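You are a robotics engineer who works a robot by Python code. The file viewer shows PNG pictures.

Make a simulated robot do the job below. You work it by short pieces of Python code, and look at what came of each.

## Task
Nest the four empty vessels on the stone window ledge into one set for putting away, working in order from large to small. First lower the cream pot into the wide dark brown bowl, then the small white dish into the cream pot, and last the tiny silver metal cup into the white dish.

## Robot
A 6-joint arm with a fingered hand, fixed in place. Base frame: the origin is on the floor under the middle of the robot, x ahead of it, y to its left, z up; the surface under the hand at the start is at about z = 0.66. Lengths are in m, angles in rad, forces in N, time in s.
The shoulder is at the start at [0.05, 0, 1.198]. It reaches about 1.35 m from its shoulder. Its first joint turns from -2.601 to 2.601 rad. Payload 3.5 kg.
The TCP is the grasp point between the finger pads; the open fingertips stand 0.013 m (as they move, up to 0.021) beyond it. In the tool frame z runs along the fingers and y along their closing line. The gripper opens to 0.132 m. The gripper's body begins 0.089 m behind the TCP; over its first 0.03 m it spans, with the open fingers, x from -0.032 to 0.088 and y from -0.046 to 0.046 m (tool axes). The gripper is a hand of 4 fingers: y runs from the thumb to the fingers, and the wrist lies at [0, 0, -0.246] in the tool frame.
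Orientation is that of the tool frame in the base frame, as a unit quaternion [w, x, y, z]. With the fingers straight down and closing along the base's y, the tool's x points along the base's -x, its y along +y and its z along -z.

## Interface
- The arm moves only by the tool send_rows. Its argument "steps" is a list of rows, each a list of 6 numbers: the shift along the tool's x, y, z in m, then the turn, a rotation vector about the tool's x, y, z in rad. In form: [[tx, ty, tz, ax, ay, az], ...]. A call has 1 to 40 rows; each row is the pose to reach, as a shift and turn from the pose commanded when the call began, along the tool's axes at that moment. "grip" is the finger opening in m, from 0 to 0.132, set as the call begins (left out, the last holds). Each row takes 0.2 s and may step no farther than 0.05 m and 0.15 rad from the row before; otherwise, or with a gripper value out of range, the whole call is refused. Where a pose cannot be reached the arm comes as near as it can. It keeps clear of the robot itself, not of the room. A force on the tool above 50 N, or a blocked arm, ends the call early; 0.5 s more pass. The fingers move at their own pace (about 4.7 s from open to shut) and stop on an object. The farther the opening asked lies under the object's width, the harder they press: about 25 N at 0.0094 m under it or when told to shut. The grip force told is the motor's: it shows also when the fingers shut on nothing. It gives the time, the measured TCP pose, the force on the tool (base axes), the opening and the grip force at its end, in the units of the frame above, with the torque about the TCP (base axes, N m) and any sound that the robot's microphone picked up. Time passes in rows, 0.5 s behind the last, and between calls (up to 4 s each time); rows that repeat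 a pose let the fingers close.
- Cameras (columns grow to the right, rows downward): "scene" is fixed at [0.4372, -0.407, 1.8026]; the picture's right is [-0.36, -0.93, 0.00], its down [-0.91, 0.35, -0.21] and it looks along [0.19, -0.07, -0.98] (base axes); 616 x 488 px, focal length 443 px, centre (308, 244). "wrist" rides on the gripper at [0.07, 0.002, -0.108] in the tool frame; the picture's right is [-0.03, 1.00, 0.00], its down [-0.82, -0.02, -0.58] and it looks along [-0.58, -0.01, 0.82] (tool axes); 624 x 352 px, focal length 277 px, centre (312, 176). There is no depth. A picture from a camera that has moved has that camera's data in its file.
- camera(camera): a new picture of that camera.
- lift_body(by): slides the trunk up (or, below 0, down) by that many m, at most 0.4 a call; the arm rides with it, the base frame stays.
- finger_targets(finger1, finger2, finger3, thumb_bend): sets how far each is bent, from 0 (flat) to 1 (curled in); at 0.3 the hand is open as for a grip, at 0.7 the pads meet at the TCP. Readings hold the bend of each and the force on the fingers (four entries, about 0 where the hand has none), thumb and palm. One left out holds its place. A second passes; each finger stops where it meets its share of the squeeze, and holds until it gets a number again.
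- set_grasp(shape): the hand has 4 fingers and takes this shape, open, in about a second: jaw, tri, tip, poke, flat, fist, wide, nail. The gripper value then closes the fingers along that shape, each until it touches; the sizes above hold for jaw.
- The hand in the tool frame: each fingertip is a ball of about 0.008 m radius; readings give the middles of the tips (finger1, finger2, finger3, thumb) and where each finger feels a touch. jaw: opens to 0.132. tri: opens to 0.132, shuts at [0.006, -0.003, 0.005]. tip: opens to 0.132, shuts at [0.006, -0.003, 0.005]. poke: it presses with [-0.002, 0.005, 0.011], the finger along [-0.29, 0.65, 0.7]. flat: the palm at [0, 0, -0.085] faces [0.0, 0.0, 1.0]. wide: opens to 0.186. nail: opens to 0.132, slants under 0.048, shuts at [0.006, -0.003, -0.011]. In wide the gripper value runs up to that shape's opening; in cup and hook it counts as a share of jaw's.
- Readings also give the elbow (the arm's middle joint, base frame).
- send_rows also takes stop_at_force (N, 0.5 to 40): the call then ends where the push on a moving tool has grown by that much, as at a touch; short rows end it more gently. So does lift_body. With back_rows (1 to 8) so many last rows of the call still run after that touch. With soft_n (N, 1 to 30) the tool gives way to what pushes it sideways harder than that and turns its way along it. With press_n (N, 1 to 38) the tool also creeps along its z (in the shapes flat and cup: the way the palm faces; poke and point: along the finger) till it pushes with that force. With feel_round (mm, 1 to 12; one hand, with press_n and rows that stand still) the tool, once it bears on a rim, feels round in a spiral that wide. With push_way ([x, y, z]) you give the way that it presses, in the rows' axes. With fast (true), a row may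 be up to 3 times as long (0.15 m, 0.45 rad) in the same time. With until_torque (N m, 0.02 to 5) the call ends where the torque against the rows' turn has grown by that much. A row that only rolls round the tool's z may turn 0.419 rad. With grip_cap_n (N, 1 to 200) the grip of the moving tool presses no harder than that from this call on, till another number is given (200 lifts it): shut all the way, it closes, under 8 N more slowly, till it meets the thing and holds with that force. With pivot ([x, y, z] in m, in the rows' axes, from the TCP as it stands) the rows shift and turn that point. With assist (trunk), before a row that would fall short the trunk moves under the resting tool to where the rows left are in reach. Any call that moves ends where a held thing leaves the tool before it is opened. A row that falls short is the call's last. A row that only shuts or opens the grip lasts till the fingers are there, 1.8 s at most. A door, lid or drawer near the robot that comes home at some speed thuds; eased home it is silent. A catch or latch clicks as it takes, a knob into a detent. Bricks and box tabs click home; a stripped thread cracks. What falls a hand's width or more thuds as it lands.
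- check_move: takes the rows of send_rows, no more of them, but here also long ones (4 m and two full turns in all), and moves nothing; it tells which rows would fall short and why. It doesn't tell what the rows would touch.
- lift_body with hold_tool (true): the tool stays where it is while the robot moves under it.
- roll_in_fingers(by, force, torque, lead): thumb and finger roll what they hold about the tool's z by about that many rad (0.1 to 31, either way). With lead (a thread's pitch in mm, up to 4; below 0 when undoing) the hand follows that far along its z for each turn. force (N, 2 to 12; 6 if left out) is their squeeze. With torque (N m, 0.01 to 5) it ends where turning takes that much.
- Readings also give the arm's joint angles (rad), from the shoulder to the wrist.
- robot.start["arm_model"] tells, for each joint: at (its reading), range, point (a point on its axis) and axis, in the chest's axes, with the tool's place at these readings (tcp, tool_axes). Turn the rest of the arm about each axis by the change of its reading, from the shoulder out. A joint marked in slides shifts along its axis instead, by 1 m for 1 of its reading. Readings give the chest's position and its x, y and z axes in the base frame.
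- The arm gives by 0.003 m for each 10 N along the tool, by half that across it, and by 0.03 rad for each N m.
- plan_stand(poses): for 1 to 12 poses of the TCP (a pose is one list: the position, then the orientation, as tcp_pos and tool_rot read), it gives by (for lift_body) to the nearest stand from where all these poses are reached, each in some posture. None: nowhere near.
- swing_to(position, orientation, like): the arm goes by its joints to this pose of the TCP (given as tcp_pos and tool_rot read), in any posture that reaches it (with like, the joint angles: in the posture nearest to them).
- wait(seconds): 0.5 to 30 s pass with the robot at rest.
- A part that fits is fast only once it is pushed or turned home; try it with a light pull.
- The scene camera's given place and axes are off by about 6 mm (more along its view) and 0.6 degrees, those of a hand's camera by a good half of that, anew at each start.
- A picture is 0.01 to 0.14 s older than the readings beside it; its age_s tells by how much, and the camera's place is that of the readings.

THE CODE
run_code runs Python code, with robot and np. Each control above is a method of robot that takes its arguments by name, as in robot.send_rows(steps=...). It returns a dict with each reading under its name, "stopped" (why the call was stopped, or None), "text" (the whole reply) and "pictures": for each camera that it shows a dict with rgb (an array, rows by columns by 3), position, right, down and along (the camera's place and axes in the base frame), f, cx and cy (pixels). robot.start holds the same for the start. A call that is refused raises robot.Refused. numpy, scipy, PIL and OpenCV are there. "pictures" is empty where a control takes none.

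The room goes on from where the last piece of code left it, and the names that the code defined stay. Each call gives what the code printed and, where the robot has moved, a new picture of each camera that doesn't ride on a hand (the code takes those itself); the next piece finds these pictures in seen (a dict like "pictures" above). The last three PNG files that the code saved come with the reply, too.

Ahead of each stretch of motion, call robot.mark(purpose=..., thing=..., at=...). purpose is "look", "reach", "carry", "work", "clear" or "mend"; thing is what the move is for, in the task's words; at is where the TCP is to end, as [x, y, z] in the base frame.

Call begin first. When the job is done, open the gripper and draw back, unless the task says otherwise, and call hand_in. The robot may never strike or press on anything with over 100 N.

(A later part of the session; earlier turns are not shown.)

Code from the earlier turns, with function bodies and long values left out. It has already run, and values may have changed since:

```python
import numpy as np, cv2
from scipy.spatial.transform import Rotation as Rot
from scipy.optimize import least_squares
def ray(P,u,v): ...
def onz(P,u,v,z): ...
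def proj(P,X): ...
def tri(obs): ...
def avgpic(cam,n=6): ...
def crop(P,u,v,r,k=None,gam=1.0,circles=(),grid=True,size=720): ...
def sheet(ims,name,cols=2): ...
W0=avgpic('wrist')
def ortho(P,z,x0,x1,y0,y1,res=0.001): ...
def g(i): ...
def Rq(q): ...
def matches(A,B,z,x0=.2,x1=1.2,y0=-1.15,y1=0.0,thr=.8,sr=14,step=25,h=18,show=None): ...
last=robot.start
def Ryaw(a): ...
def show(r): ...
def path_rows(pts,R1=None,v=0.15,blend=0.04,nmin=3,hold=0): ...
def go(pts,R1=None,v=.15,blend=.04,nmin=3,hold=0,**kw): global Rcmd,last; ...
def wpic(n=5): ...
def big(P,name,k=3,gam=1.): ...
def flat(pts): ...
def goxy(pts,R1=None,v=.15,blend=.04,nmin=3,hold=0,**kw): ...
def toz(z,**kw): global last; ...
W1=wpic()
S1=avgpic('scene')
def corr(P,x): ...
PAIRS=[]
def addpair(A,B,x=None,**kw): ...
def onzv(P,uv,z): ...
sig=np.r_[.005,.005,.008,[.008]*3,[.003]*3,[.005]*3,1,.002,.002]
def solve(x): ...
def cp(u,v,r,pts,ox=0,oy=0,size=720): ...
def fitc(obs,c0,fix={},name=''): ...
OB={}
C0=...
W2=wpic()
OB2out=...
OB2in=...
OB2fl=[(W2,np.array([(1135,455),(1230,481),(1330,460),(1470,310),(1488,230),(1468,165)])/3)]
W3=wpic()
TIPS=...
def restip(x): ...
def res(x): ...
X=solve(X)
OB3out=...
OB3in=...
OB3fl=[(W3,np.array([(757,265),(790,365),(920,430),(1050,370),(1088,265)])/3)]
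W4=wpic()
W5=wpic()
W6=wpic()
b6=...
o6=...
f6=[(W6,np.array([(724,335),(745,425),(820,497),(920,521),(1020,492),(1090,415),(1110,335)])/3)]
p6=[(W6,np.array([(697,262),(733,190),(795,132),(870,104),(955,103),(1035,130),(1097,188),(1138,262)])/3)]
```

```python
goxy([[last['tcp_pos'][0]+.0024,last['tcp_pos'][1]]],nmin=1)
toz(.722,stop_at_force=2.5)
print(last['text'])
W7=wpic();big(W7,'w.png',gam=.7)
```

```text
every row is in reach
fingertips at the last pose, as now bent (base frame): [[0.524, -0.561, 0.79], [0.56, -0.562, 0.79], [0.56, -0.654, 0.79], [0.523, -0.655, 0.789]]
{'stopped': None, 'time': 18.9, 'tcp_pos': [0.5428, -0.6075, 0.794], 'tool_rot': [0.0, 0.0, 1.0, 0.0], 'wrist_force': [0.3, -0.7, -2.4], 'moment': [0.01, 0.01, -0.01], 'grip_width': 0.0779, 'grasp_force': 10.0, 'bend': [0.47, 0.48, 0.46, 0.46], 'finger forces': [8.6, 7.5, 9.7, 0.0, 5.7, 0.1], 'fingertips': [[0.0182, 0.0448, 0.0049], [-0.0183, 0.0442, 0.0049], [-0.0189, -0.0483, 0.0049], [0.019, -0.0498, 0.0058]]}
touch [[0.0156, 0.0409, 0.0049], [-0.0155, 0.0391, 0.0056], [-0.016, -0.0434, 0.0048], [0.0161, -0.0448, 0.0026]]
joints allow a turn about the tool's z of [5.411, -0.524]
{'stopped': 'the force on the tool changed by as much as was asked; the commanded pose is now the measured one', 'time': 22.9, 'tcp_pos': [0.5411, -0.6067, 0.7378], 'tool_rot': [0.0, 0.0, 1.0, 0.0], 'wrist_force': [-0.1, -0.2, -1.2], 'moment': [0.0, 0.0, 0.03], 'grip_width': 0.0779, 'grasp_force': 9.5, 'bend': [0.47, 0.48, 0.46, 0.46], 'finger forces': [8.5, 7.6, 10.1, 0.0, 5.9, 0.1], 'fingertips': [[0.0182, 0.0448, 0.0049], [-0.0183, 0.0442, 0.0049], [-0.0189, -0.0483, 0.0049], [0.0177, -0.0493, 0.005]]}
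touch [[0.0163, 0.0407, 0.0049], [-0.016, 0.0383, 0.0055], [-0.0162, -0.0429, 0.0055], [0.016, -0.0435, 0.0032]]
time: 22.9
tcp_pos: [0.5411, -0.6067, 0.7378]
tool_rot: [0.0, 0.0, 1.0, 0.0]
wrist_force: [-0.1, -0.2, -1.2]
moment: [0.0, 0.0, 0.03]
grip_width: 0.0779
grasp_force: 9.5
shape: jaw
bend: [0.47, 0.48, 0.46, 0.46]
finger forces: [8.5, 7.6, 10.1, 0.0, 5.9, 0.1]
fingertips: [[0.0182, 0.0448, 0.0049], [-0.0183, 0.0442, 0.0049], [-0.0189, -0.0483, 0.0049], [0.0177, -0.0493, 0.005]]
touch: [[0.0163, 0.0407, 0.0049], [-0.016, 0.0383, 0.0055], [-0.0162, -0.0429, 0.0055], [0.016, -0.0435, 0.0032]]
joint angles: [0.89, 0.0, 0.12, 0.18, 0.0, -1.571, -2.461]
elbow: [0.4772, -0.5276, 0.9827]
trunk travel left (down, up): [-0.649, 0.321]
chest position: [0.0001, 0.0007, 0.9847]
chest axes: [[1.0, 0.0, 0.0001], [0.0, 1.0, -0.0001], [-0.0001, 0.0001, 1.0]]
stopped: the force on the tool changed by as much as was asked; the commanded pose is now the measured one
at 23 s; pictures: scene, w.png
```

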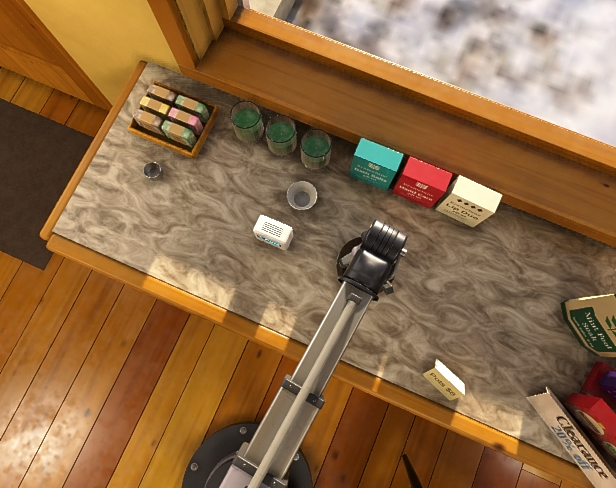

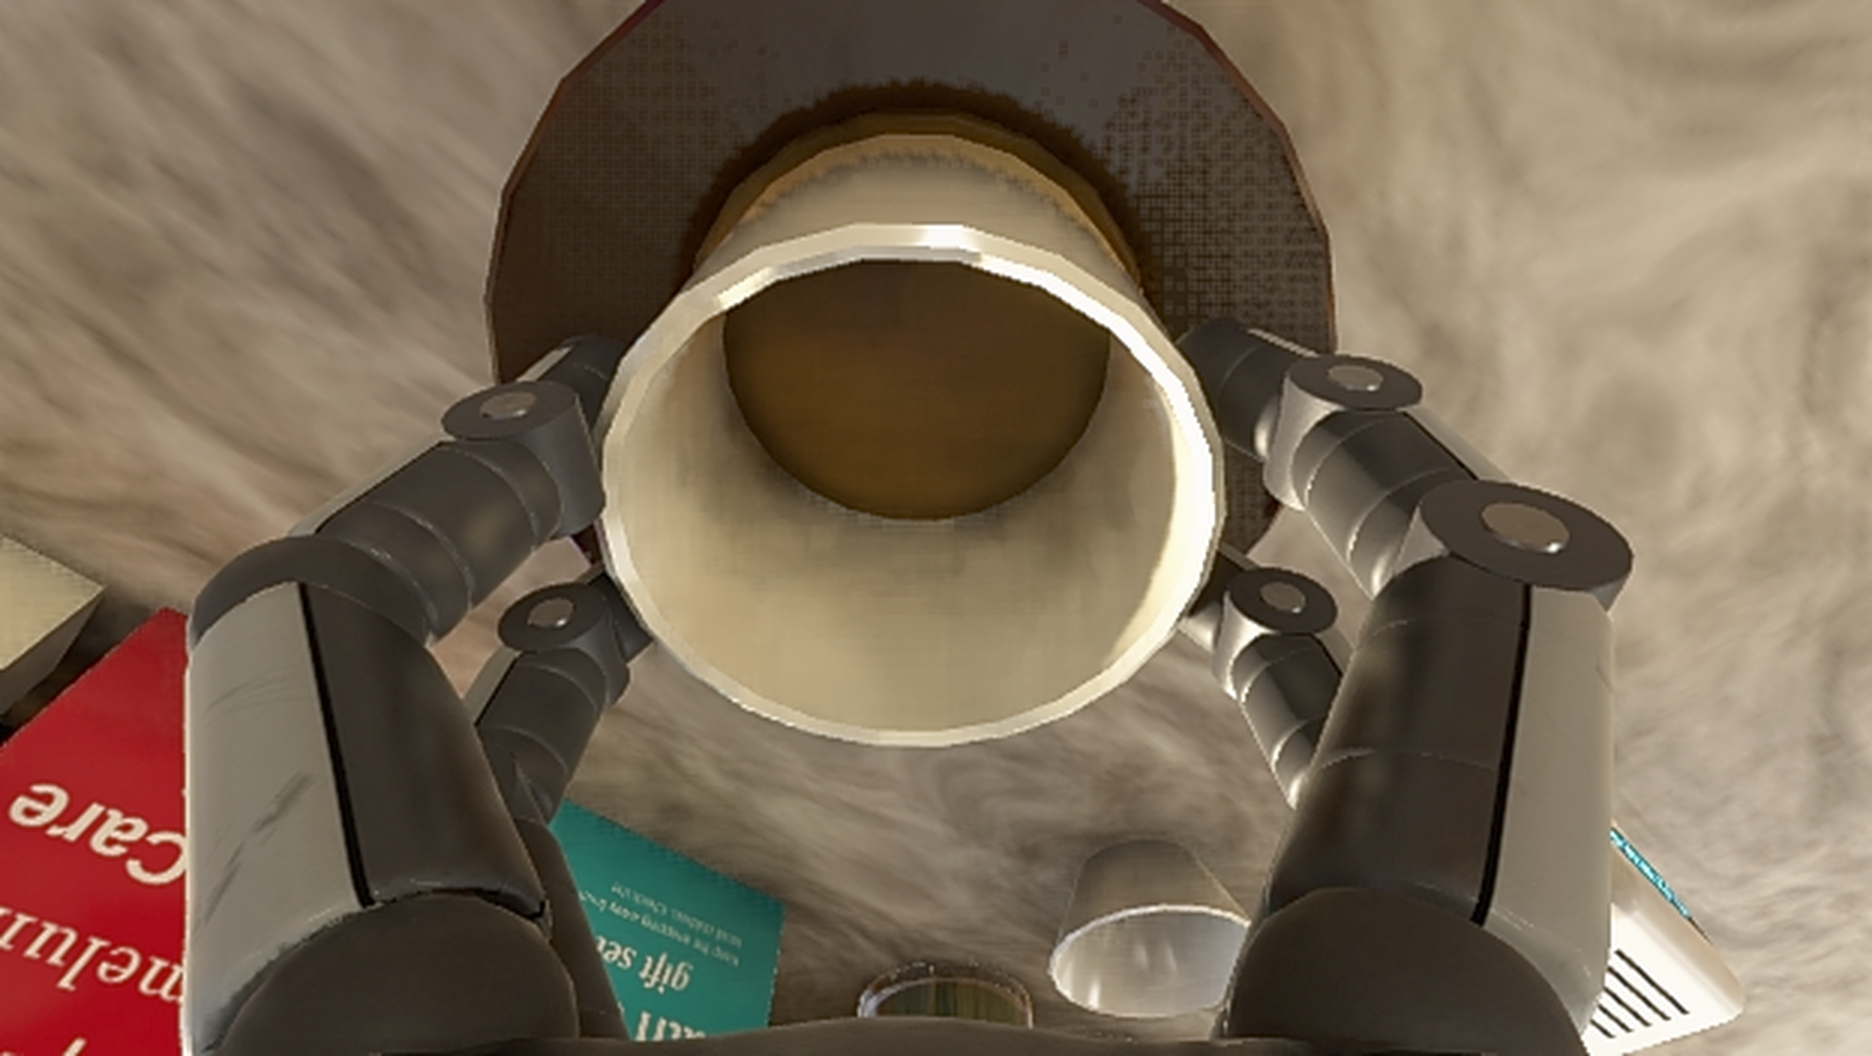

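```python
robot.mark(purpose='clear',thing='cream pot',at=[.541,-.607,.785])
last=robot.send_rows(steps=[[0]*6],grip=.102);show(last)
W8=wpic()
assert last['grip_width']>.097
toz(.785)
W9=wpic();S9=avgpic('scene');big(W8,'a.png',gam=.7);big(W9,'w.png',gam=.7)
```

```text
{'stopped': None, 'time': 24.4, 'tcp_pos': [0.5411, -0.6068, 0.7377], 'tool_rot': [0.0, 0.0, 1.0, 0.0], 'wrist_force': [-0.4, -0.3, 0.6], 'moment': [0.0, 0.04, 0.0], 'grip_width': 0.1021, 'grasp_force': 0.1, 'bend': [0.39, 0.39, 0.39, 0.39], 'finger forces': [0.1, 0.1, 0.0, 0.0, 0.1, 0.0], 'fingertips': [[0.0182, 0.0585, 0.006], [-0.0183, 0.058, 0.006], [-0.0186, -0.0586, 0.0061], [0.0186, -0.0593, 0.0056]]}
mean force [-0.08, 0.03, -0.56]
joints allow a turn about the tool's z of [5.411, -0.524]
{'stopped': None, 'time': 25.3, 'tcp_pos': [0.5426, -0.6072, 0.786], 'tool_rot': [0.0, 0.0, 1.0, 0.0], 'wrist_force': [0.4, 0.1, 0.2], 'moment': [-0.01, -0.02, -0.01], 'grip_width': 0.1022, 'grasp_force': 0.1, 'bend': [0.39, 0.39, 0.39, 0.39], 'finger forces': [0.1, 0.0, 0.1, 0.0, 0.0, 0.1], 'fingertips': [[0.0182, 0.0585, 0.006], [-0.0183, 0.058, 0.006], [-0.0186, -0.0586, 0.0061], [0.0186, -0.0593, 0.0056]]}
at 25 s; pictures: scene, a.png, w.png
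```

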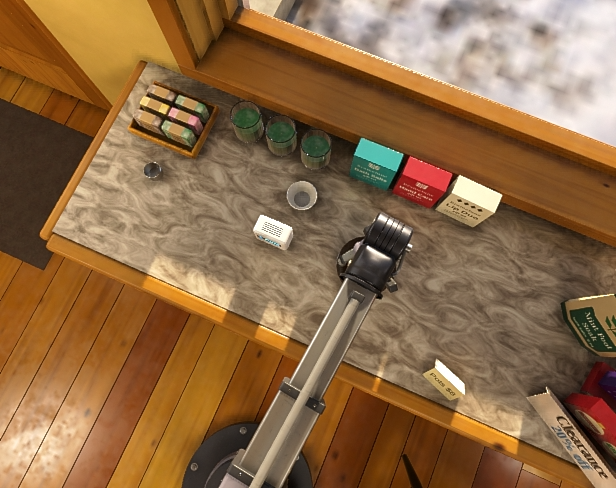

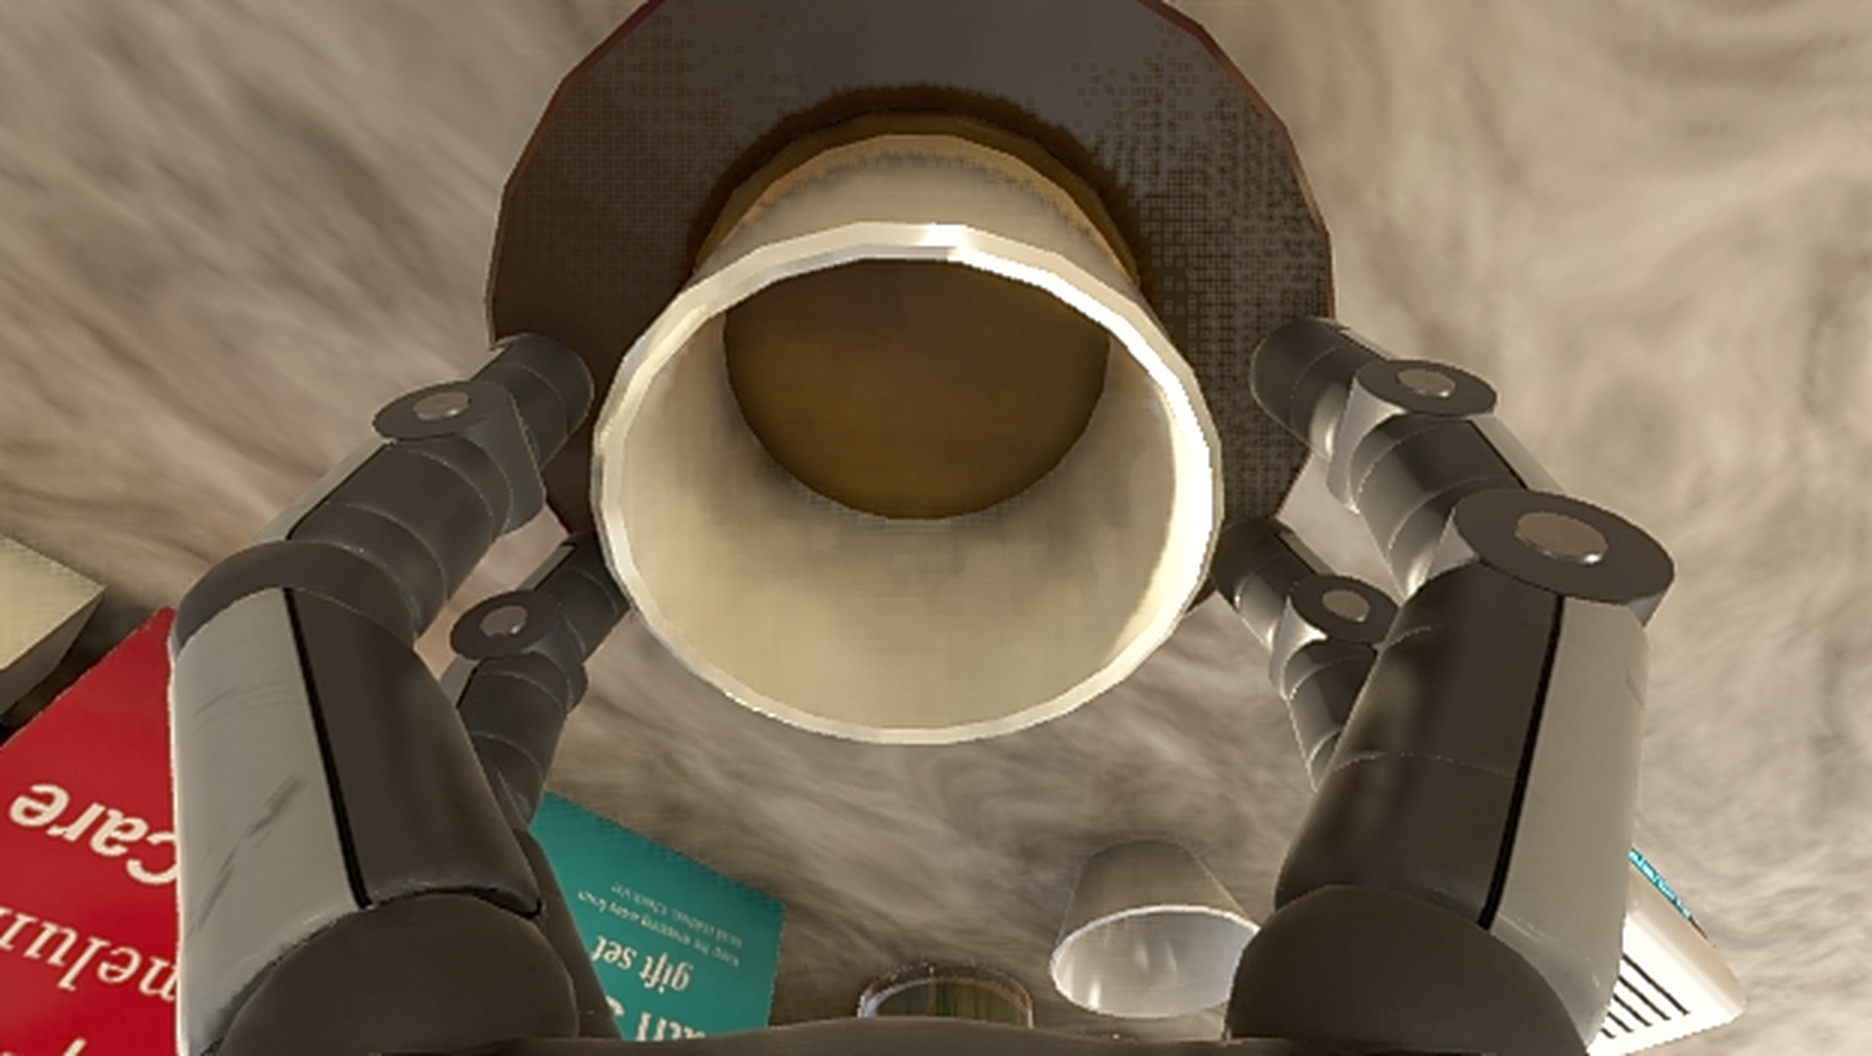

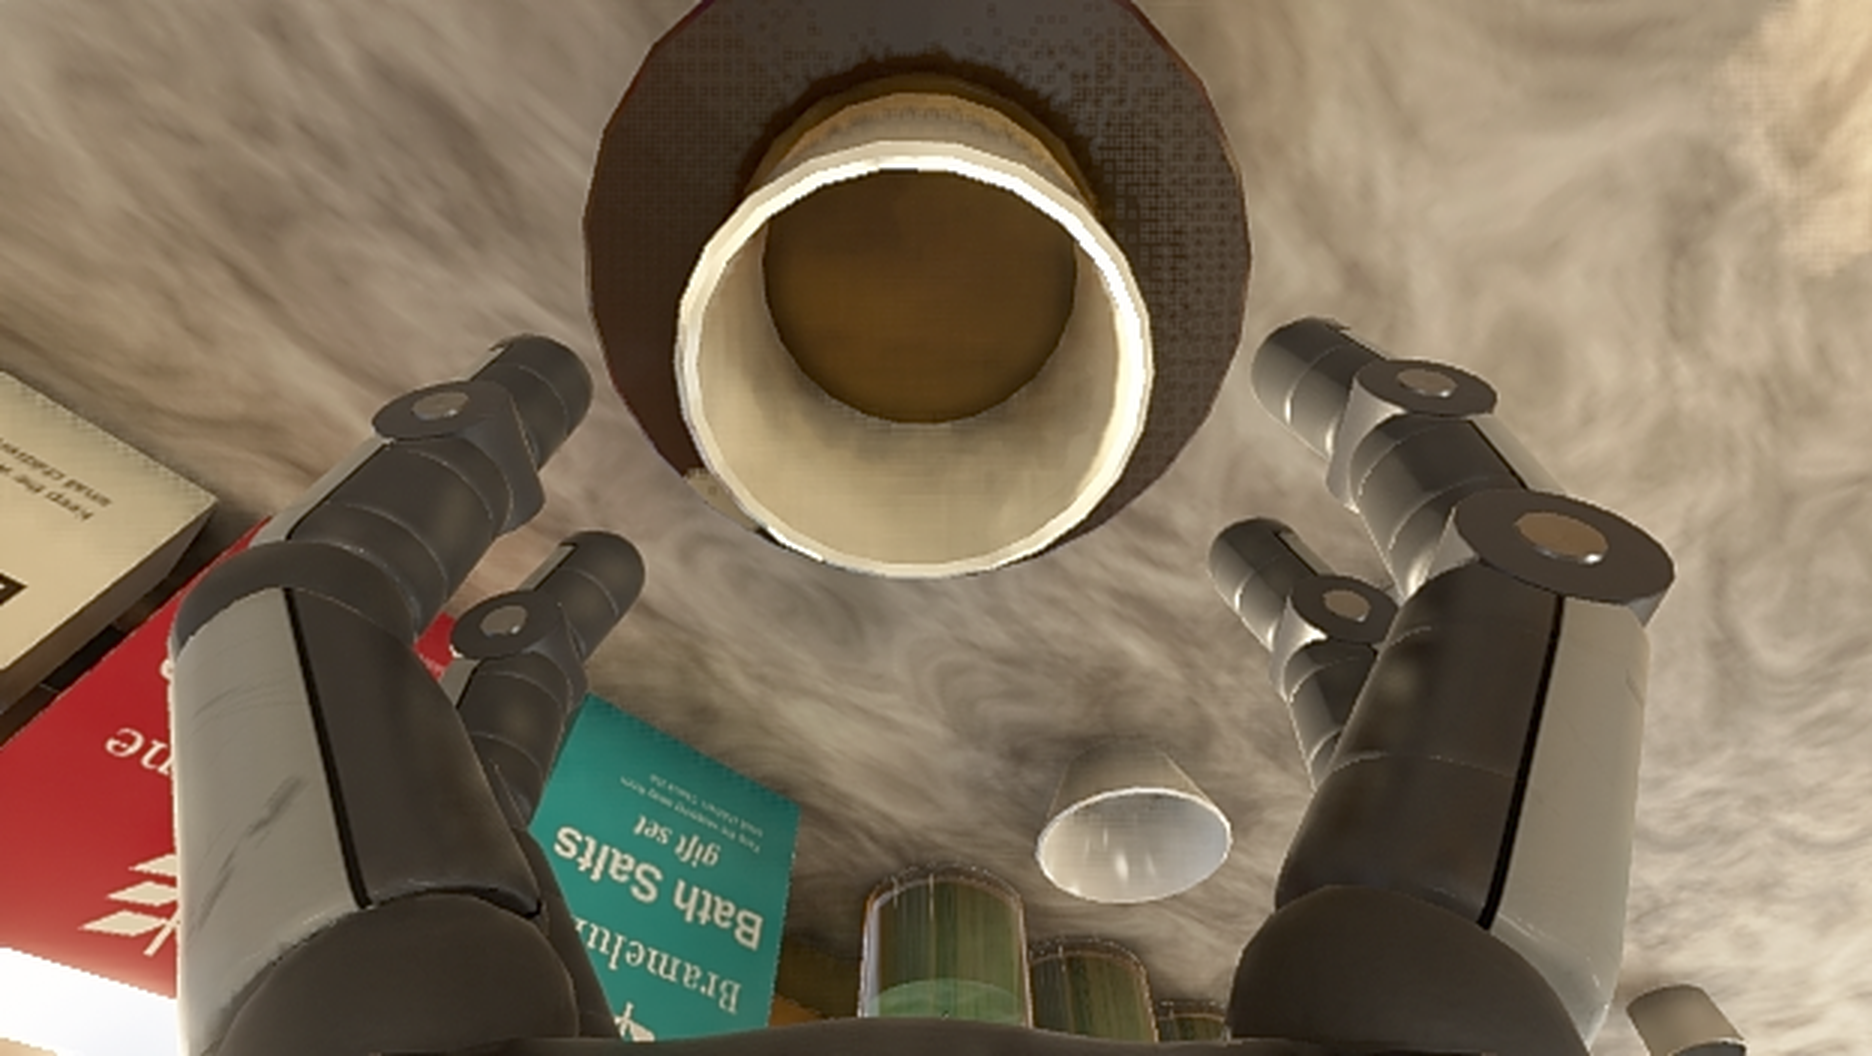

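```python
def toolcam(P):
    Q=corr(P,X);T=dict(Q);R=P['R']
    T['position']=R.T@(Q['position']-P['tcp'])
    for k in('right','down','along'):T[k]=R.T@Q[k]
    return T
for P in (W0,W1,W3,W6,W9): print((P['R'].T@(P['position']-P['tcp'])).round(4),end=' ')
T=toolcam(W9);print(T['position'])
T2=dict(T);T2['position']=T['position']+np.array([.036,0,0])
def onx(T,u,v,x):
    o,d=ray(T,u,v);return o+d*(x-o[0])/d[0]
print('DIP+',tri([(T,1427/3,382/3),(T2,1346/3,604/3)]),'DIP-',tri([(T,441/3,405/3),(T2,504/3,620/3)]))
for n,d,p in(('open .074',(1474,381),(1534,527)),('.0585',(1427,382),(1561,537)),('.0448',(1355,377),(1524,526))):
    print(n,onx(T,d[0]/3,d[1]/3,.028).round(4),onx(T,p[0]/3,p[1]/3,.029).round(4))
sheet([crop(W9,378,275,40,gam=.9),crop(W8,385,310,40,gam=.9),crop(W9,304,120,90,gam=1.3),crop(W8,302,160,120,gam=1.3)],'a.png')
```

```text
[ 0.0692  0.0027 -0.1072] [ 0.0695  0.004  -0.1077] [ 0.0686  0.0018 -0.1084] [ 0.0691  0.0037 -0.1071] [ 0.0698  0.0007 -0.1075] [ 0.0739138   0.00303085 -0.11099954]
DIP+ (array([ 0.02838145,  0.06208033, -0.01730956]), [array([-0.6, -0.1]), array([0.5, 0.2])]) DIP- (array([ 0.02627567, -0.06403793, -0.01467061]), [array([-4.6,  0.7]), array([ 3.7, -1. ])])
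open .074 [ 0.028   0.0685 -0.0166] [ 0.029   0.0566 -0.0491]
.0585 [ 0.028   0.0628 -0.0167] [ 0.029   0.0581 -0.0507]
.0448 [ 0.028   0.0546 -0.0148] [ 0.029   0.0558 -0.0489]
at 25 s; pictures: a.png
```

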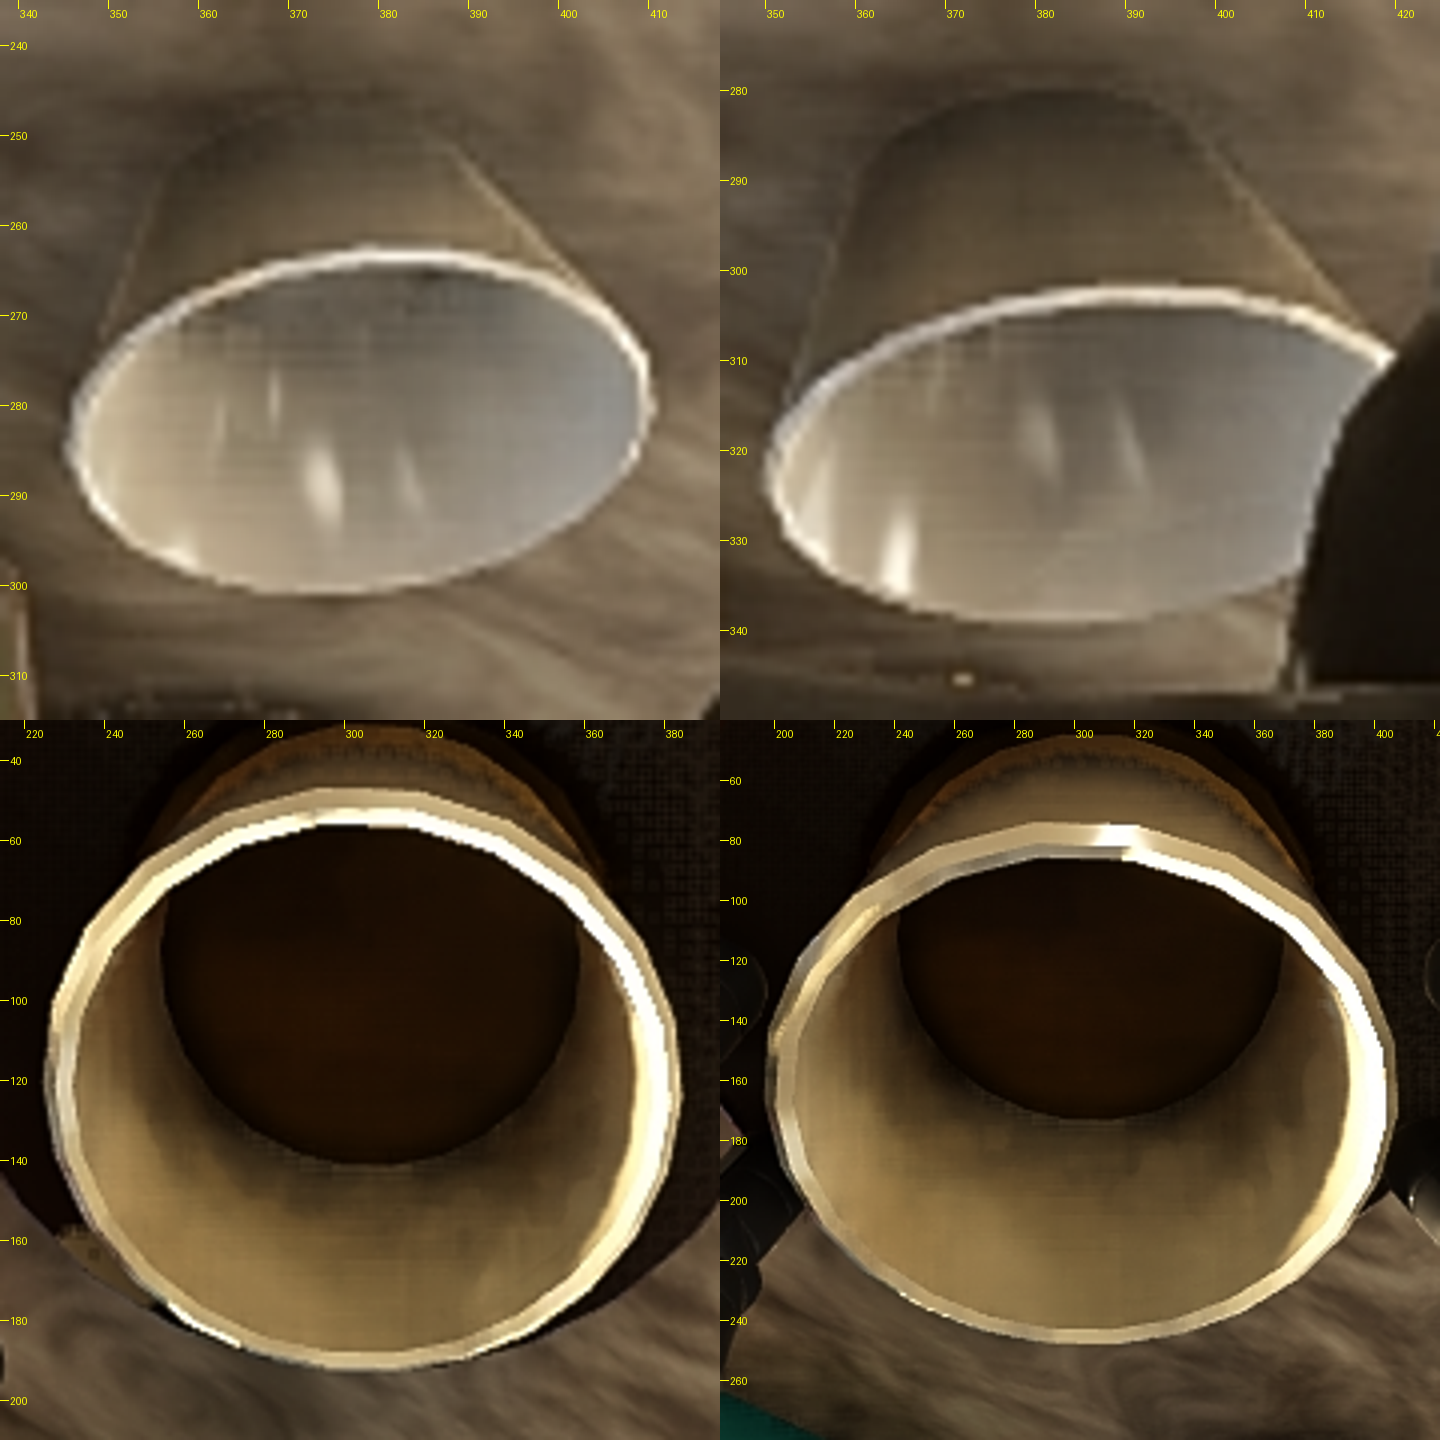

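```python
for n,P in zip(range(10),(W0,W1,W2,W3,W4,W5,W6,W7,W8,W9)): print(n,P['tcp'],(P['position']+[.0695,-.0025,-.1077]).round(4),P['along'],P['right'])
OB['dish_rim']+=[(W9,cp(378,275,40,[(64,445),(130,335),(260,265),(390,245),(530,270),(625,335),(655,405),(600,505),(480,570),(330,597),(200,580),(100,525)])),(W8,cp(385,310,40,[(765,475),(830,380),(980,310),(1150,285),(1300,305),(1390,348),(1280,580),(1050,623),(900,607),(800,555)],720,0)),(W6,cp(377,268,40,[(70,440),(140,335),(260,280),(400,263),(540,285),(620,345),(642,405),(590,505),(470,580),(330,610),(200,595),(105,535)]))]
fitc(OB['dish_rim'],C0['dish_rim'],name='dish')
for o in OB['dish_rim']: fitc([o],C0['dish_rim'],{2:.693})
pin=[(W9,cp(304,120,90,[(73,1080),(80,1015),(112,950),(165,890),(240,848),(320,827),(410,828),(495,853),(570,903),(615,965),(637,1035),(640,1110),(622,1185),(580,1260),(480,1335),(370,1353),(260,1335),(150,1265),(90,1170)],0,720)),(W8,cp(302,160,120,[(795,1100),(800,1030),(828,975),(880,918),(950,880),(1040,858),(1130,861),(1215,887),(1285,930),(1335,995),(1350,1060),(1348,1130),(1325,1205),(1280,1270),(1180,1320),(1090,1330),(980,1314),(880,1265),(815,1185)],720,720))]
pout=[(W9,cp(304,120,90,[(44,1080),(52,1005),(87,930),(145,865),(225,815),(315,788),(412,790),(505,817),(585,867),(642,935),(674,1012),(683,1095),(668,1175),(620,1265),(490,1355),(370,1373),(250,1355),(125,1275),(62,1170)],0,720)),(W8,cp(302,160,120,[(764,1100),(769,1025),(800,955),(857,893),(937,847),(1033,822),(1135,825),(1230,853),(1308,905),(1363,970),(1394,1045),(1398,1120),(1375,1190),(1310,1275),(1190,1335),(1090,1345),(975,1328),(860,1275),(788,1190)],720,720))]
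pfl=[(W9,cp(304,120,90,[(160,960),(185,1060),(270,1143),(375,1165),(480,1140),(555,1060),(580,965)],0,720)),(W8,cp(302,160,120,[(897,940),(920,1020),(995,1097),(1090,1120),(1190,1097),(1260,1025),(1283,945)],720,720))]
PI=fitc(pin,[.54,-.607,.75,.041],name='pot in');PO=fitc(pout,[.54,-.607,.75,.045],name='pot out');PF=fitc(pfl,[.54,-.607,.69,.04],name='pot floor')
for o in pin+pout: fitc([o],[.54,-.607,.75,.041],{2:.750})
```

```text
0 [ 0.6898 -0.681   0.9522] [ 0.6901 -0.6808  0.9517] [ 0.5767 -0.0139 -0.8168] [0.0258 0.9997 0.0012]
1 [ 0.4598 -0.894   0.952 ] [ 0.4598 -0.8925  0.952 ] [ 0.5783 -0.0143 -0.8157] [ 2.450e-02  9.997e-01 -1.000e-04]
2 [ 0.4595 -0.8919  0.7134] [ 0.4605 -0.8931  0.7149] [ 0.5767 -0.0121 -0.8168] [0.0253 0.9997 0.0031]
3 [ 0.4512 -0.8231  0.7548] [ 0.4521 -0.8238  0.7555] [ 0.575  -0.0155 -0.818 ] [ 2.610e-02  9.997e-01 -6.000e-04]
4 [ 0.4509 -0.8222  0.7196] [ 0.4521 -0.8241  0.7187] [ 0.5784 -0.0144 -0.8156] [2.600e-02 9.997e-01 8.000e-04]
5 [ 0.4492 -0.8255  0.7176] [ 0.449  -0.8257  0.7186] [ 0.5772 -0.0138 -0.8165] [2.480e-02 9.997e-01 7.000e-04]
6 [ 0.5396 -0.6075  0.7948] [ 0.54   -0.6063  0.7942] [ 0.5762 -0.0139 -0.8171] [0.026  0.9997 0.0013]
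7 [ 0.5411 -0.6067  0.7378] [ 0.5439 -0.6073  0.7399] [ 0.5763 -0.0146 -0.8171] [2.630e-02 9.997e-01 7.000e-04]
8 [ 0.5411 -0.6068  0.7377] [ 0.5441 -0.6074  0.7399] [ 0.576  -0.0145 -0.8173] [2.630e-02 9.997e-01 8.000e-04]
9 [ 0.5426 -0.6072  0.786 ] [ 0.5423 -0.609   0.7858] [ 0.5765 -0.0146 -0.817 ] [2.560e-02 9.997e-01 1.000e-04]
dish [ 0.7736 -0.5292  0.6971  0.0397] rms mm 1.66
 [ 0.7758 -0.5281  0.693   0.0403] rms mm 0.16
 [ 0.7755 -0.5279  0.693   0.0399] rms mm 0.34
 [ 0.779  -0.5296  0.693   0.0406] rms mm 0.42
 [ 0.7846 -0.5263  0.693   0.041 ] rms mm 0.32
 [ 0.777  -0.5271  0.693   0.0403] rms mm 0.59
pot in [ 0.536  -0.6095  0.7608  0.0383] rms mm 0.91
pot out [ 0.5371 -0.6089  0.7593  0.0431] rms mm 0.79
pot floor [ 0.5364 -0.609   0.7021  0.0372] rms mm 0.85
 [ 0.5409 -0.6108  0.75    0.0417] rms mm 0.47
 [ 0.5442 -0.6094  0.75    0.0424] rms mm 0.69
 [ 0.5413 -0.61    0.75    0.0464] rms mm 0.22
 [ 0.5444 -0.6086  0.75    0.0471] rms mm 0.38
at 25 s; pictures: none, as the robot has not moved
```

```python
WS=[W0,W1,W2,W3,W4,W5,W6,W8,W9]
CT=np.mean([P['R'].T@(P['position']-P['tcp']) for P in WS],0)
AT=Rot.from_matrix([P['R'].T@np.stack([P['right'],P['down'],P['along']],1) for P in WS]).mean().as_matrix()
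def corr(P,x):
    Q=dict(P)
    if 'tcp' in P:
        i=P.get('id');d=x[15+6*i:21+6*i] if i is not None and len(x)>=21+6*i else np.zeros(6)
        Q['tcp']=(P['tcp']+P['position']-P['R']@CT)/2+d[:3]
        Q['position']=Q['tcp']+P['R']@(CT+x[6:9]);A=P['R']@AT@Rot.from_rotvec(x[9:12]+d[3:]).as_matrix();Q['f']=P['f']*(1+x[14])
    else:
        A=np.stack([P['right'],P['down'],P['along']],1)
        Q['position']=np.array(P['position'])+x[0:3];A=A@Rot.from_rotvec(x[3:6]).as_matrix();Q['f']=P['f']*(1+x[13])
    Q['right'],Q['down'],Q['along']=A.T;return Q
def restip(x):
    r=[]
    for P,i,uv in TIPS:
        Q=corr(P,x);c=Q['tcp']+P['R']@P['tips'][i]
        for u,v in uv:
            o,d=ray(Q,u,v);r.append(np.linalg.norm(np.cross(c-o,d))-.008)
    return np.array(r)
TIPS+=[(W9,0,np.array([(1251,368),(1268,330),(1310,317)])/3),(W9,1,np.array([(1207,556),(1222,526),(1256,517)])/3),(W9,2,np.array([(646,572),(632,540),(597,530)])/3),(W9,3,np.array([(593,385),(575,347),(532,334)])/3)]
def res(x):
    n=(len(x)-15)//6;sg=np.r_[sig[:13],.0005,.0005,np.tile([.0007]*3+[.0006]*3,n)]
    x0=np.zeros(len(x));x0[12]=.66
    r=[(x-x0)/sg];cache={}
    def cc(P):
        if id(P) not in cache: cache[id(P)]=corr(P,x)
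        return cache[id(P)]
    for A,B,a,b in PAIRS: r.append(((onzv(cc(A),a,x[12])-onzv(cc(B),b,x[12]))[:,:2]/.0004).ravel())
    r.append(restip(x)/.0008)
    return np.concatenate(r)
def solve(x):
    x=np.r_[x,np.zeros(15+6*len(WS)-len(x))]
    o=least_squares(res,x,loss='soft_l1',f_scale=1.5,x_scale=.002,max_nfev=40);r=res(o.x)[len(x):]
    print(o.x[:15].round(4),'median mm',np.median(abs(r))*.4);return o.x
np.set_printoptions(suppress=True,linewidth=170)
for i,P in enumerate(WS):P['id']=i
for A,B in((S1,W4),(S1,W5),(W3,W4),(W3,W5),(S1,W6),(S1,W8),(S1,W9),(W0,W6),(W0,W9),(W0,W8),(W1,W6),(W1,W9),(W1,W8),(W6,W9),(W8,W9),(W6,W8),(S9,W1),(S9,W2),(S9,W3)): addpair(A,B,X,thr=.9,sr=7,step=20,h=15)
X=solve(X);print((X[15:].reshape(-1,6)*1000).round(1));print((restip(X)*1000).round(1))
C={k:fitc(OB[k],C0[k],name=k) for k in C0}
PI=fitc(pin,[.54,-.607,.75,.041],name='pot in');PO=fitc(pout,[.54,-.607,.75,.045],name='pot out');PF=fitc(pfl,[.54,-.607,.69,.04],name='pot floor')
co=fitc(OB2out+OB3out,[.46,-.83,.7255,.045],name='out');ci=fitc(OB2in+OB3in,[.46,-.83,.7255,.04],name='in');cf=fitc(OB2fl+OB3fl,[.46,-.83,.666,.04],name='floor')
```

```text
matches 17
matches 18
matches 29
matches 25
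matches 67
matches 41
matches 87
matches 19
matches 57
matches 25
matches 19
matches 18
matches 10
matches 154
matches 43
matches 21
matches 100
matches 23
matches 28
[-0.0052 -0.0042 -0.0085  0.0008  0.0043  0.0142  0.0044  0.0014 -0.0035 -0.0022  0.002  -0.001   0.6621  0.     -0.0003] median mm 0.2073748169089118
[[-1.2 -0.8 -1.7  0.4 -0.1 -0.2]
 [ 0.6  1.7 -1.5 -0.3  0.3 -0. ]
 [-0.3  0.8  0.9 -0.2  0.4  0.5]
 [ 0.7  0.5  0.4 -0.4 -0.3 -0.8]
 [ 1.1  0.4 -0.5  0.2 -0.   0. ]
 [ 0.1  0.8  0.4  0.3  0.   0.2]
 [ 0.  -2.5  0.7  1.1  1.1  0.5]
 [-0.4 -1.1  0.1 -0.4 -1.5 -0.6]
 [-0.5 -0.6  0.1 -0.4 -0.2  0.1]]
[-0.1  0.7  0.7  1.   1.1  0.8 -0.4  0.2  0.4 -0.3 -0.1 -0.1  0.3 -0.  -0.3 -0.5 -0.  -0.4 -0.2 -0.2 -0.6 -0.6 -0.4 -0.3  0.2  0.4 -0.4]
pot_out [ 0.4499 -0.8885  0.7304  0.0454] rms mm 0.31
pot_in [ 0.4497 -0.8884  0.7318  0.0403] rms mm 0.39
pot_floor [ 0.4488 -0.8884  0.6716  0.0394] rms mm 0.25
bowl_rim [ 0.5401 -0.6109  0.7176  0.0734] rms mm 0.57
bowl_floor [ 0.5402 -0.6104  0.6655  0.0311] rms mm 0.46
dish_rim [ 0.773  -0.5316  0.6971  0.0396] rms mm 0.64
dish_floor [ 0.7739 -0.5314  0.6643  0.0216] rms mm 0.32
cup_rim [ 0.9874 -0.1895  0.6915  0.0227] rms mm 0.95
cup_base [ 0.9877 -0.1884  0.6609  0.0207] rms mm 0.37
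pot in [ 0.5396 -0.6111  0.7533  0.0407] rms mm 0.59
pot out [ 0.5405 -0.6103  0.7522  0.0456] rms mm 0.3
pot floor [ 0.5411 -0.6105  0.6887  0.04  ] rms mm 0.31
out [ 0.4467 -0.8236  0.7325  0.0456] rms mm 0.61
in [ 0.4469 -0.8238  0.7324  0.0413] rms mm 0.48
floor [ 0.4467 -0.824   0.6705  0.0393] rms mm 0.27
at 25 s; pictures: none, as the robot has not moved
```

```python
robot.mark(purpose='reach',thing='small white dish',at=[.775,-.530,.689])
goxy([[.775,-.5295]],v=.14)
W10=wpic();S10=avgpic('scene');big(W10,'w.png',gam=.8)
```

```text
every row is in reach
fingertips at the last pose, as now bent (base frame): [[0.757, -0.47, 0.779], [0.793, -0.471, 0.779], [0.793, -0.588, 0.779], [0.757, -0.588, 0.779]]
{'stopped': None, 'time': 27.5, 'tcp_pos': [0.775, -0.5286, 0.785], 'tool_rot': [-0.001, 0.0, 1.0, 0.0], 'wrist_force': [0.4, -0.6, -0.6], 'moment': [0.02, 0.01, 0.02], 'grip_width': 0.1022, 'grasp_force': 0.1, 'bend': [0.39, 0.39, 0.39, 0.39], 'finger forces': [0.0, 0.0, 0.0, 0.0, 0.1, 0.1], 'fingertips': [[0.0182, 0.0585, 0.006], [-0.0183, 0.058, 0.006], [-0.0186, -0.0586, 0.0061], [0.0186, -0.0593, 0.0056]]}
joints allow a turn about the tool's z of [5.061, -0.698]
at 28 s; pictures: scene, w.png
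```

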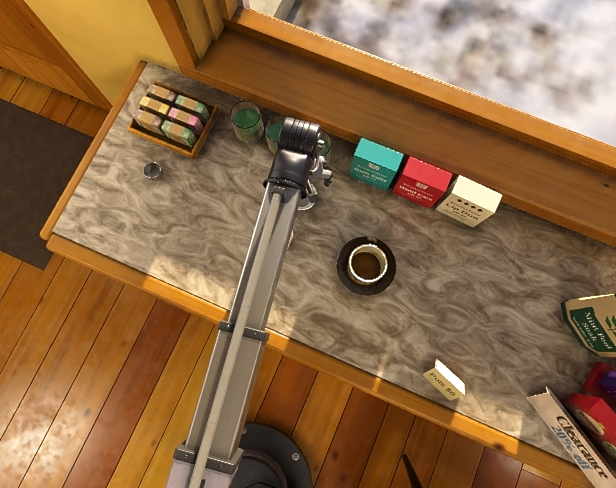

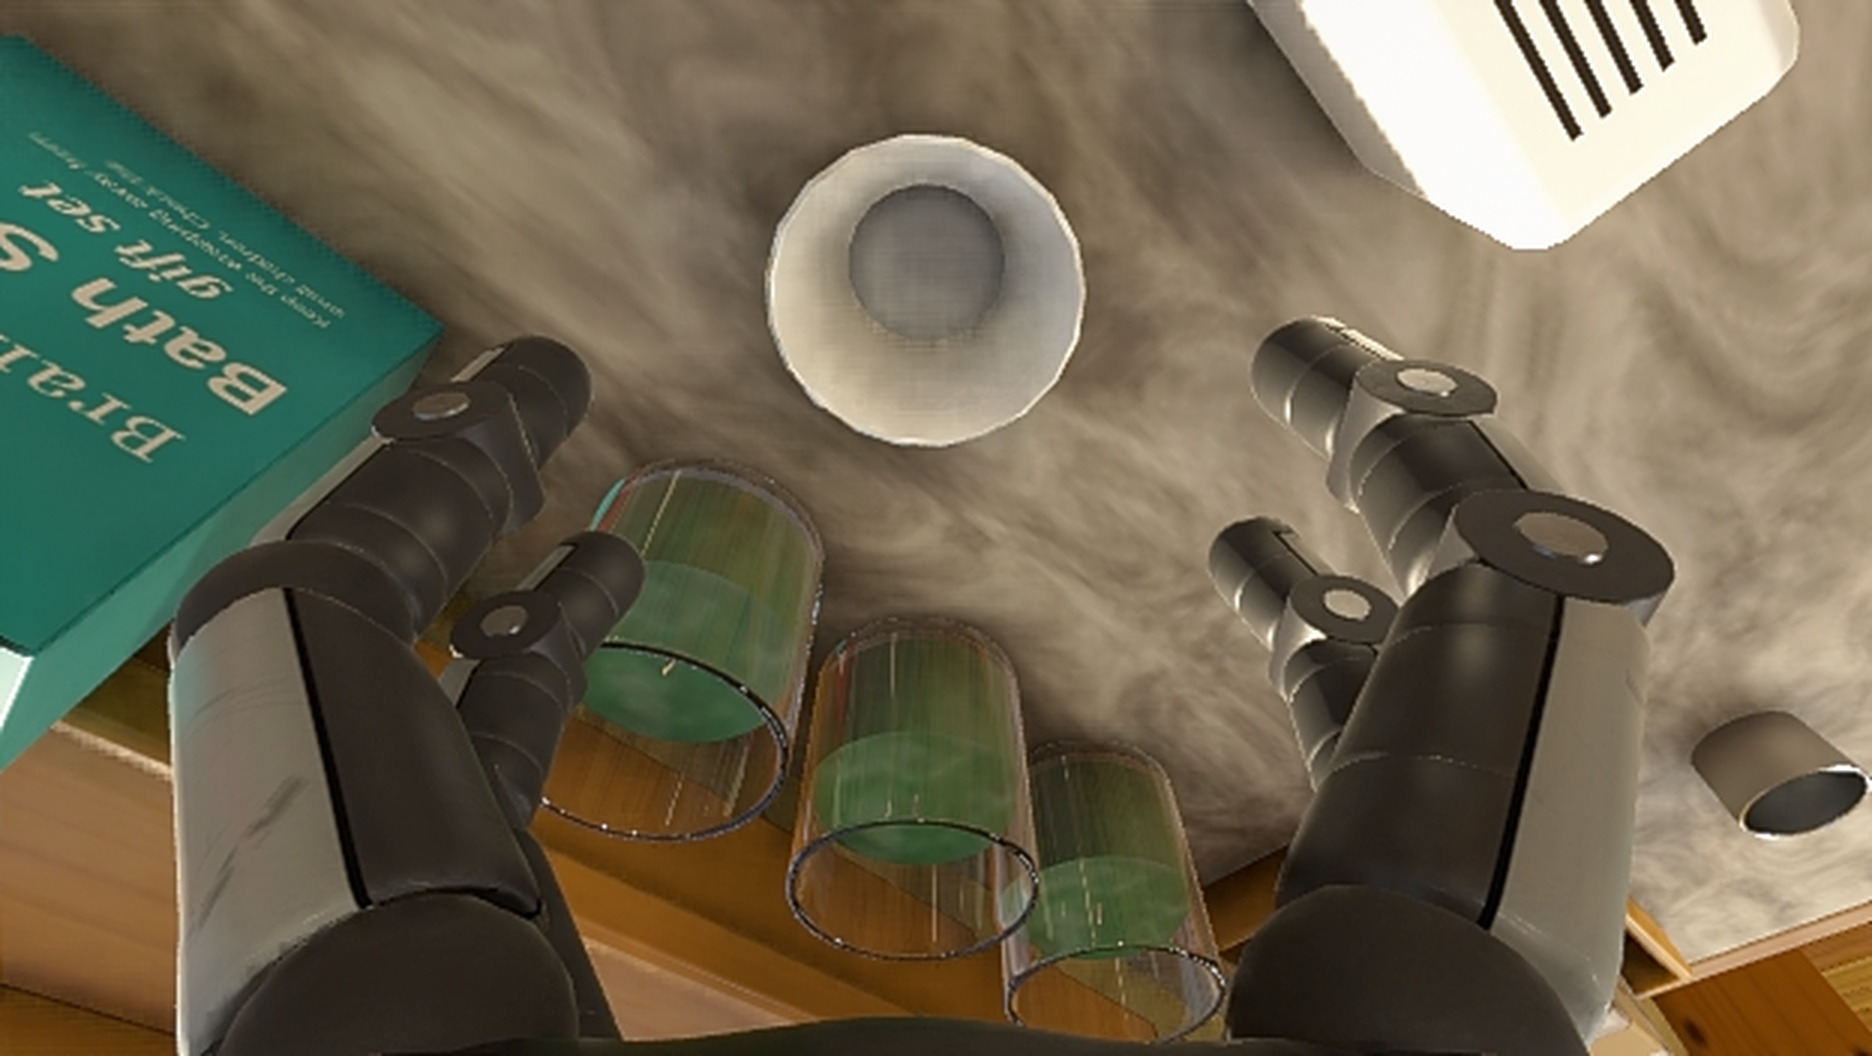

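```python
W10['id']=len(WS);WS.append(W10)
for A,B in((S1,W10),(W0,W10),(W9,W10),(W6,W10)): addpair(A,B,X,thr=.9,sr=7,step=20,h=15)
X=solve(X);print((X[-6:]*1000).round(1),corr(W10,X)['tcp'])
d10=[(W10,np.array([(764,285),(775,228),(808,180),(850,147),(905,133),(960,136),(1015,160),(1055,200),(1081,255),(1086,310),(1066,370),(1028,415),(980,440),(920,448),(860,436),(812,400),(775,345)])/3)]
f10=[(W10,np.array([(848,265),(870,205),(925,183),(985,207),(1005,262),(985,318),(928,344),(870,320)])/3)]
fitc(OB['dish_rim']+d10,C0['dish_rim'],name='dish');DR=fitc(d10,C0['dish_rim'],{2:.696});fitc(OB['dish_floor']+f10,C0['dish_floor'],name='floor');fitc(f10,C0['dish_floor'],{2:.664})
print('clock corner',onz(corr(W10,X),1370/3,170/3,.67),onz(corr(W10,X),1530/3,250/3,.735),onz(corr(W10,X),1250/3,0,.67))
toz(.722)
W11=wpic();crop(corr(W11,X),312,176,176,k=3,circles=[DR],gam=.8).save('w.png')
```

```text
matches 49
matches 27
matches 8
matches 2
[-0.0052 -0.003  -0.0062  0.0008  0.0043  0.0138  0.0044  0.0013 -0.0035 -0.0022  0.0022 -0.0012  0.6615  0.     -0.0003] median mm 0.2147079364649418
[-1.5 -1.2 -0.1 -0.2  0.1  0.6] [ 0.77297853 -0.52998413  0.78516284]
dish [ 0.7743 -0.5307  0.6964  0.0398] rms mm 0.63
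 [ 0.7748 -0.5305  0.696   0.0401] rms mm 0.31
floor [ 0.7748 -0.5306  0.6642  0.022 ] rms mm 0.52
 [ 0.775  -0.5305  0.664   0.0225] rms mm 0.28
clock corner [ 0.75076079 -0.41593352  0.67      ] [ 0.75156571 -0.41266643  0.735     ] [ 0.71299847 -0.45387049  0.67      ]
{'stopped': None, 'time': 28.8, 'tcp_pos': [0.7741, -0.5276, 0.7224], 'tool_rot': [0.0, 0.0, 1.0, 0.0], 'wrist_force': [0.9, 0.4, -0.5], 'moment': [0.04, -0.04, 0.0], 'grip_width': 0.1022, 'grasp_force': 0.1, 'bend': [0.39, 0.39, 0.39, 0.39], 'finger forces': [0.0, 0.0, 0.0, 0.0, 0.0, 0.0], 'fingertips': [[0.0182, 0.0585, 0.006], [-0.0183, 0.058, 0.006], [-0.0186, -0.0586, 0.0061], [0.0186, -0.0593, 0.0056]]}
at 29 s; pictures: scene, w.png
```

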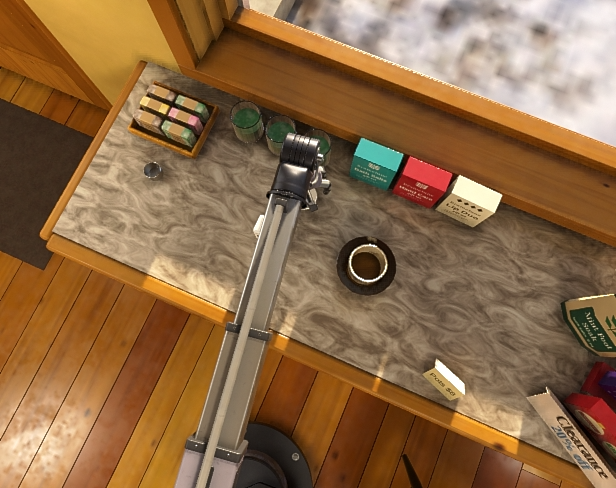

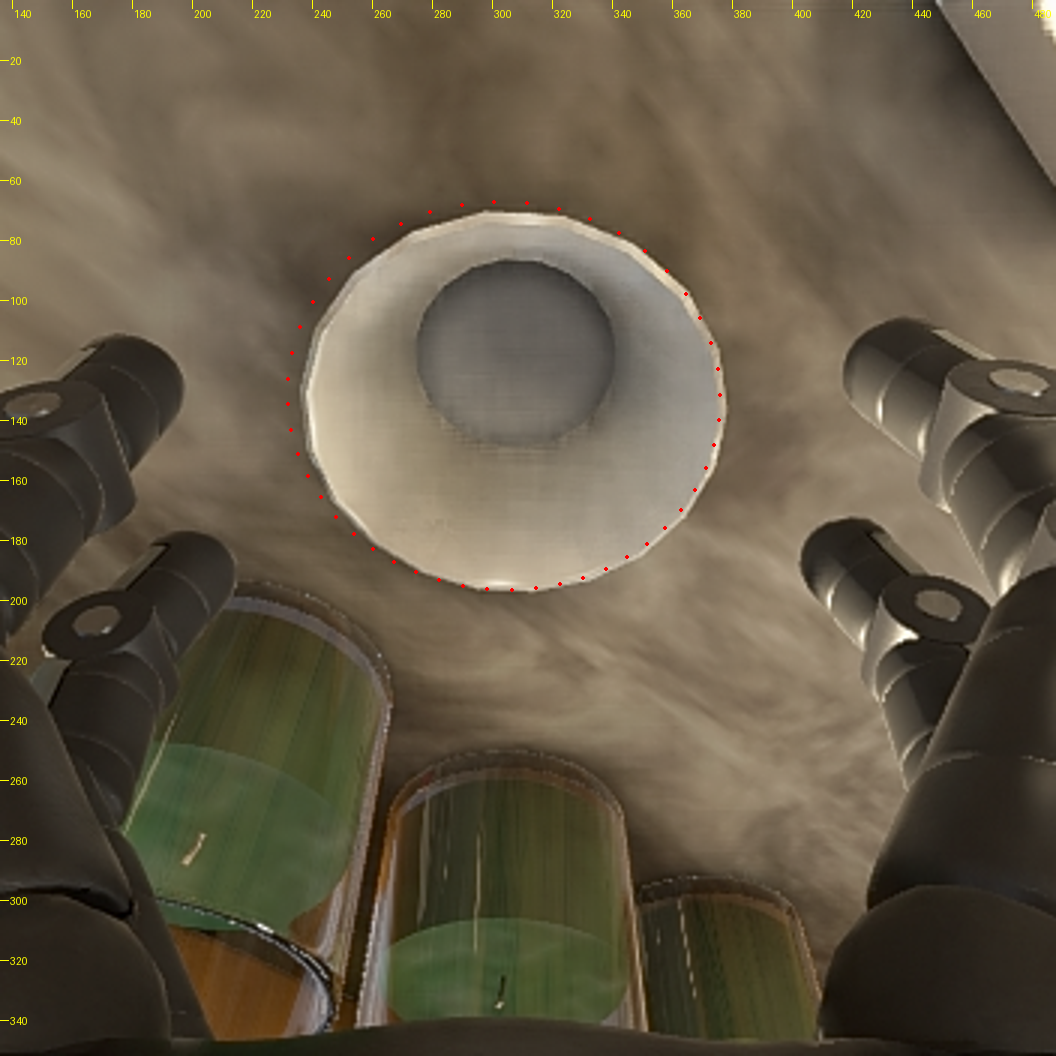

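```python
toz(.689)
W12=wpic()
last=robot.send_rows(steps=[[0]*6],grip=.058,grip_cap_n=8);show(last)
W13=wpic()
sheet([crop(W12,312,176,176,k=3,gam=.8),crop(W13,312,176,176,k=3,gam=.8)],'w.png')
```

```text
{'stopped': None, 'time': 29.7, 'tcp_pos': [0.775, -0.5286, 0.687], 'tool_rot': [0.0, 0.0, 1.0, 0.0], 'wrist_force': [-0.9, -0.5, -0.6], 'moment': [-0.04, 0.0, -0.03], 'grip_width': 0.1022, 'grasp_force': 0.1, 'bend': [0.39, 0.39, 0.39, 0.39], 'finger forces': [0.1, 0.0, 0.1, 0.1, 0.0, 0.1], 'fingertips': [[0.0182, 0.0585, 0.006], [-0.0183, 0.058, 0.006], [-0.0186, -0.0586, 0.0061], [0.0186, -0.0593, 0.0056]]}
{'stopped': None, 'time': 31.4, 'tcp_pos': [0.7755, -0.5289, 0.6878], 'tool_rot': [0.0, 0.0, 1.0, 0.0], 'wrist_force': [-0.1, 0.3, -0.8], 'moment': [-0.04, 0.0, 0.0], 'grip_width': 0.059, 'grasp_force': 4.1, 'bend': [0.55, 0.54, 0.52, 0.51], 'finger forces': [4.4, 4.6, 6.5, 0.0, 2.3, 0.1], 'fingertips': [[0.0177, 0.0336, 0.0047], [-0.0182, 0.0348, 0.005], [-0.018, -0.0376, 0.0058], [0.0177, -0.0388, 0.0043]]}
mean force [0.01, -0.11, -0.28]
touch [[0.0163, 0.0295, 0.0036], [-0.0156, 0.0302, 0.0037], [-0.016, -0.0336, 0.0034], [0.0163, -0.0358, -0.0074]]
joints allow a turn about the tool's z of [5.061, -0.698]
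at 31 s; pictures: scene
```

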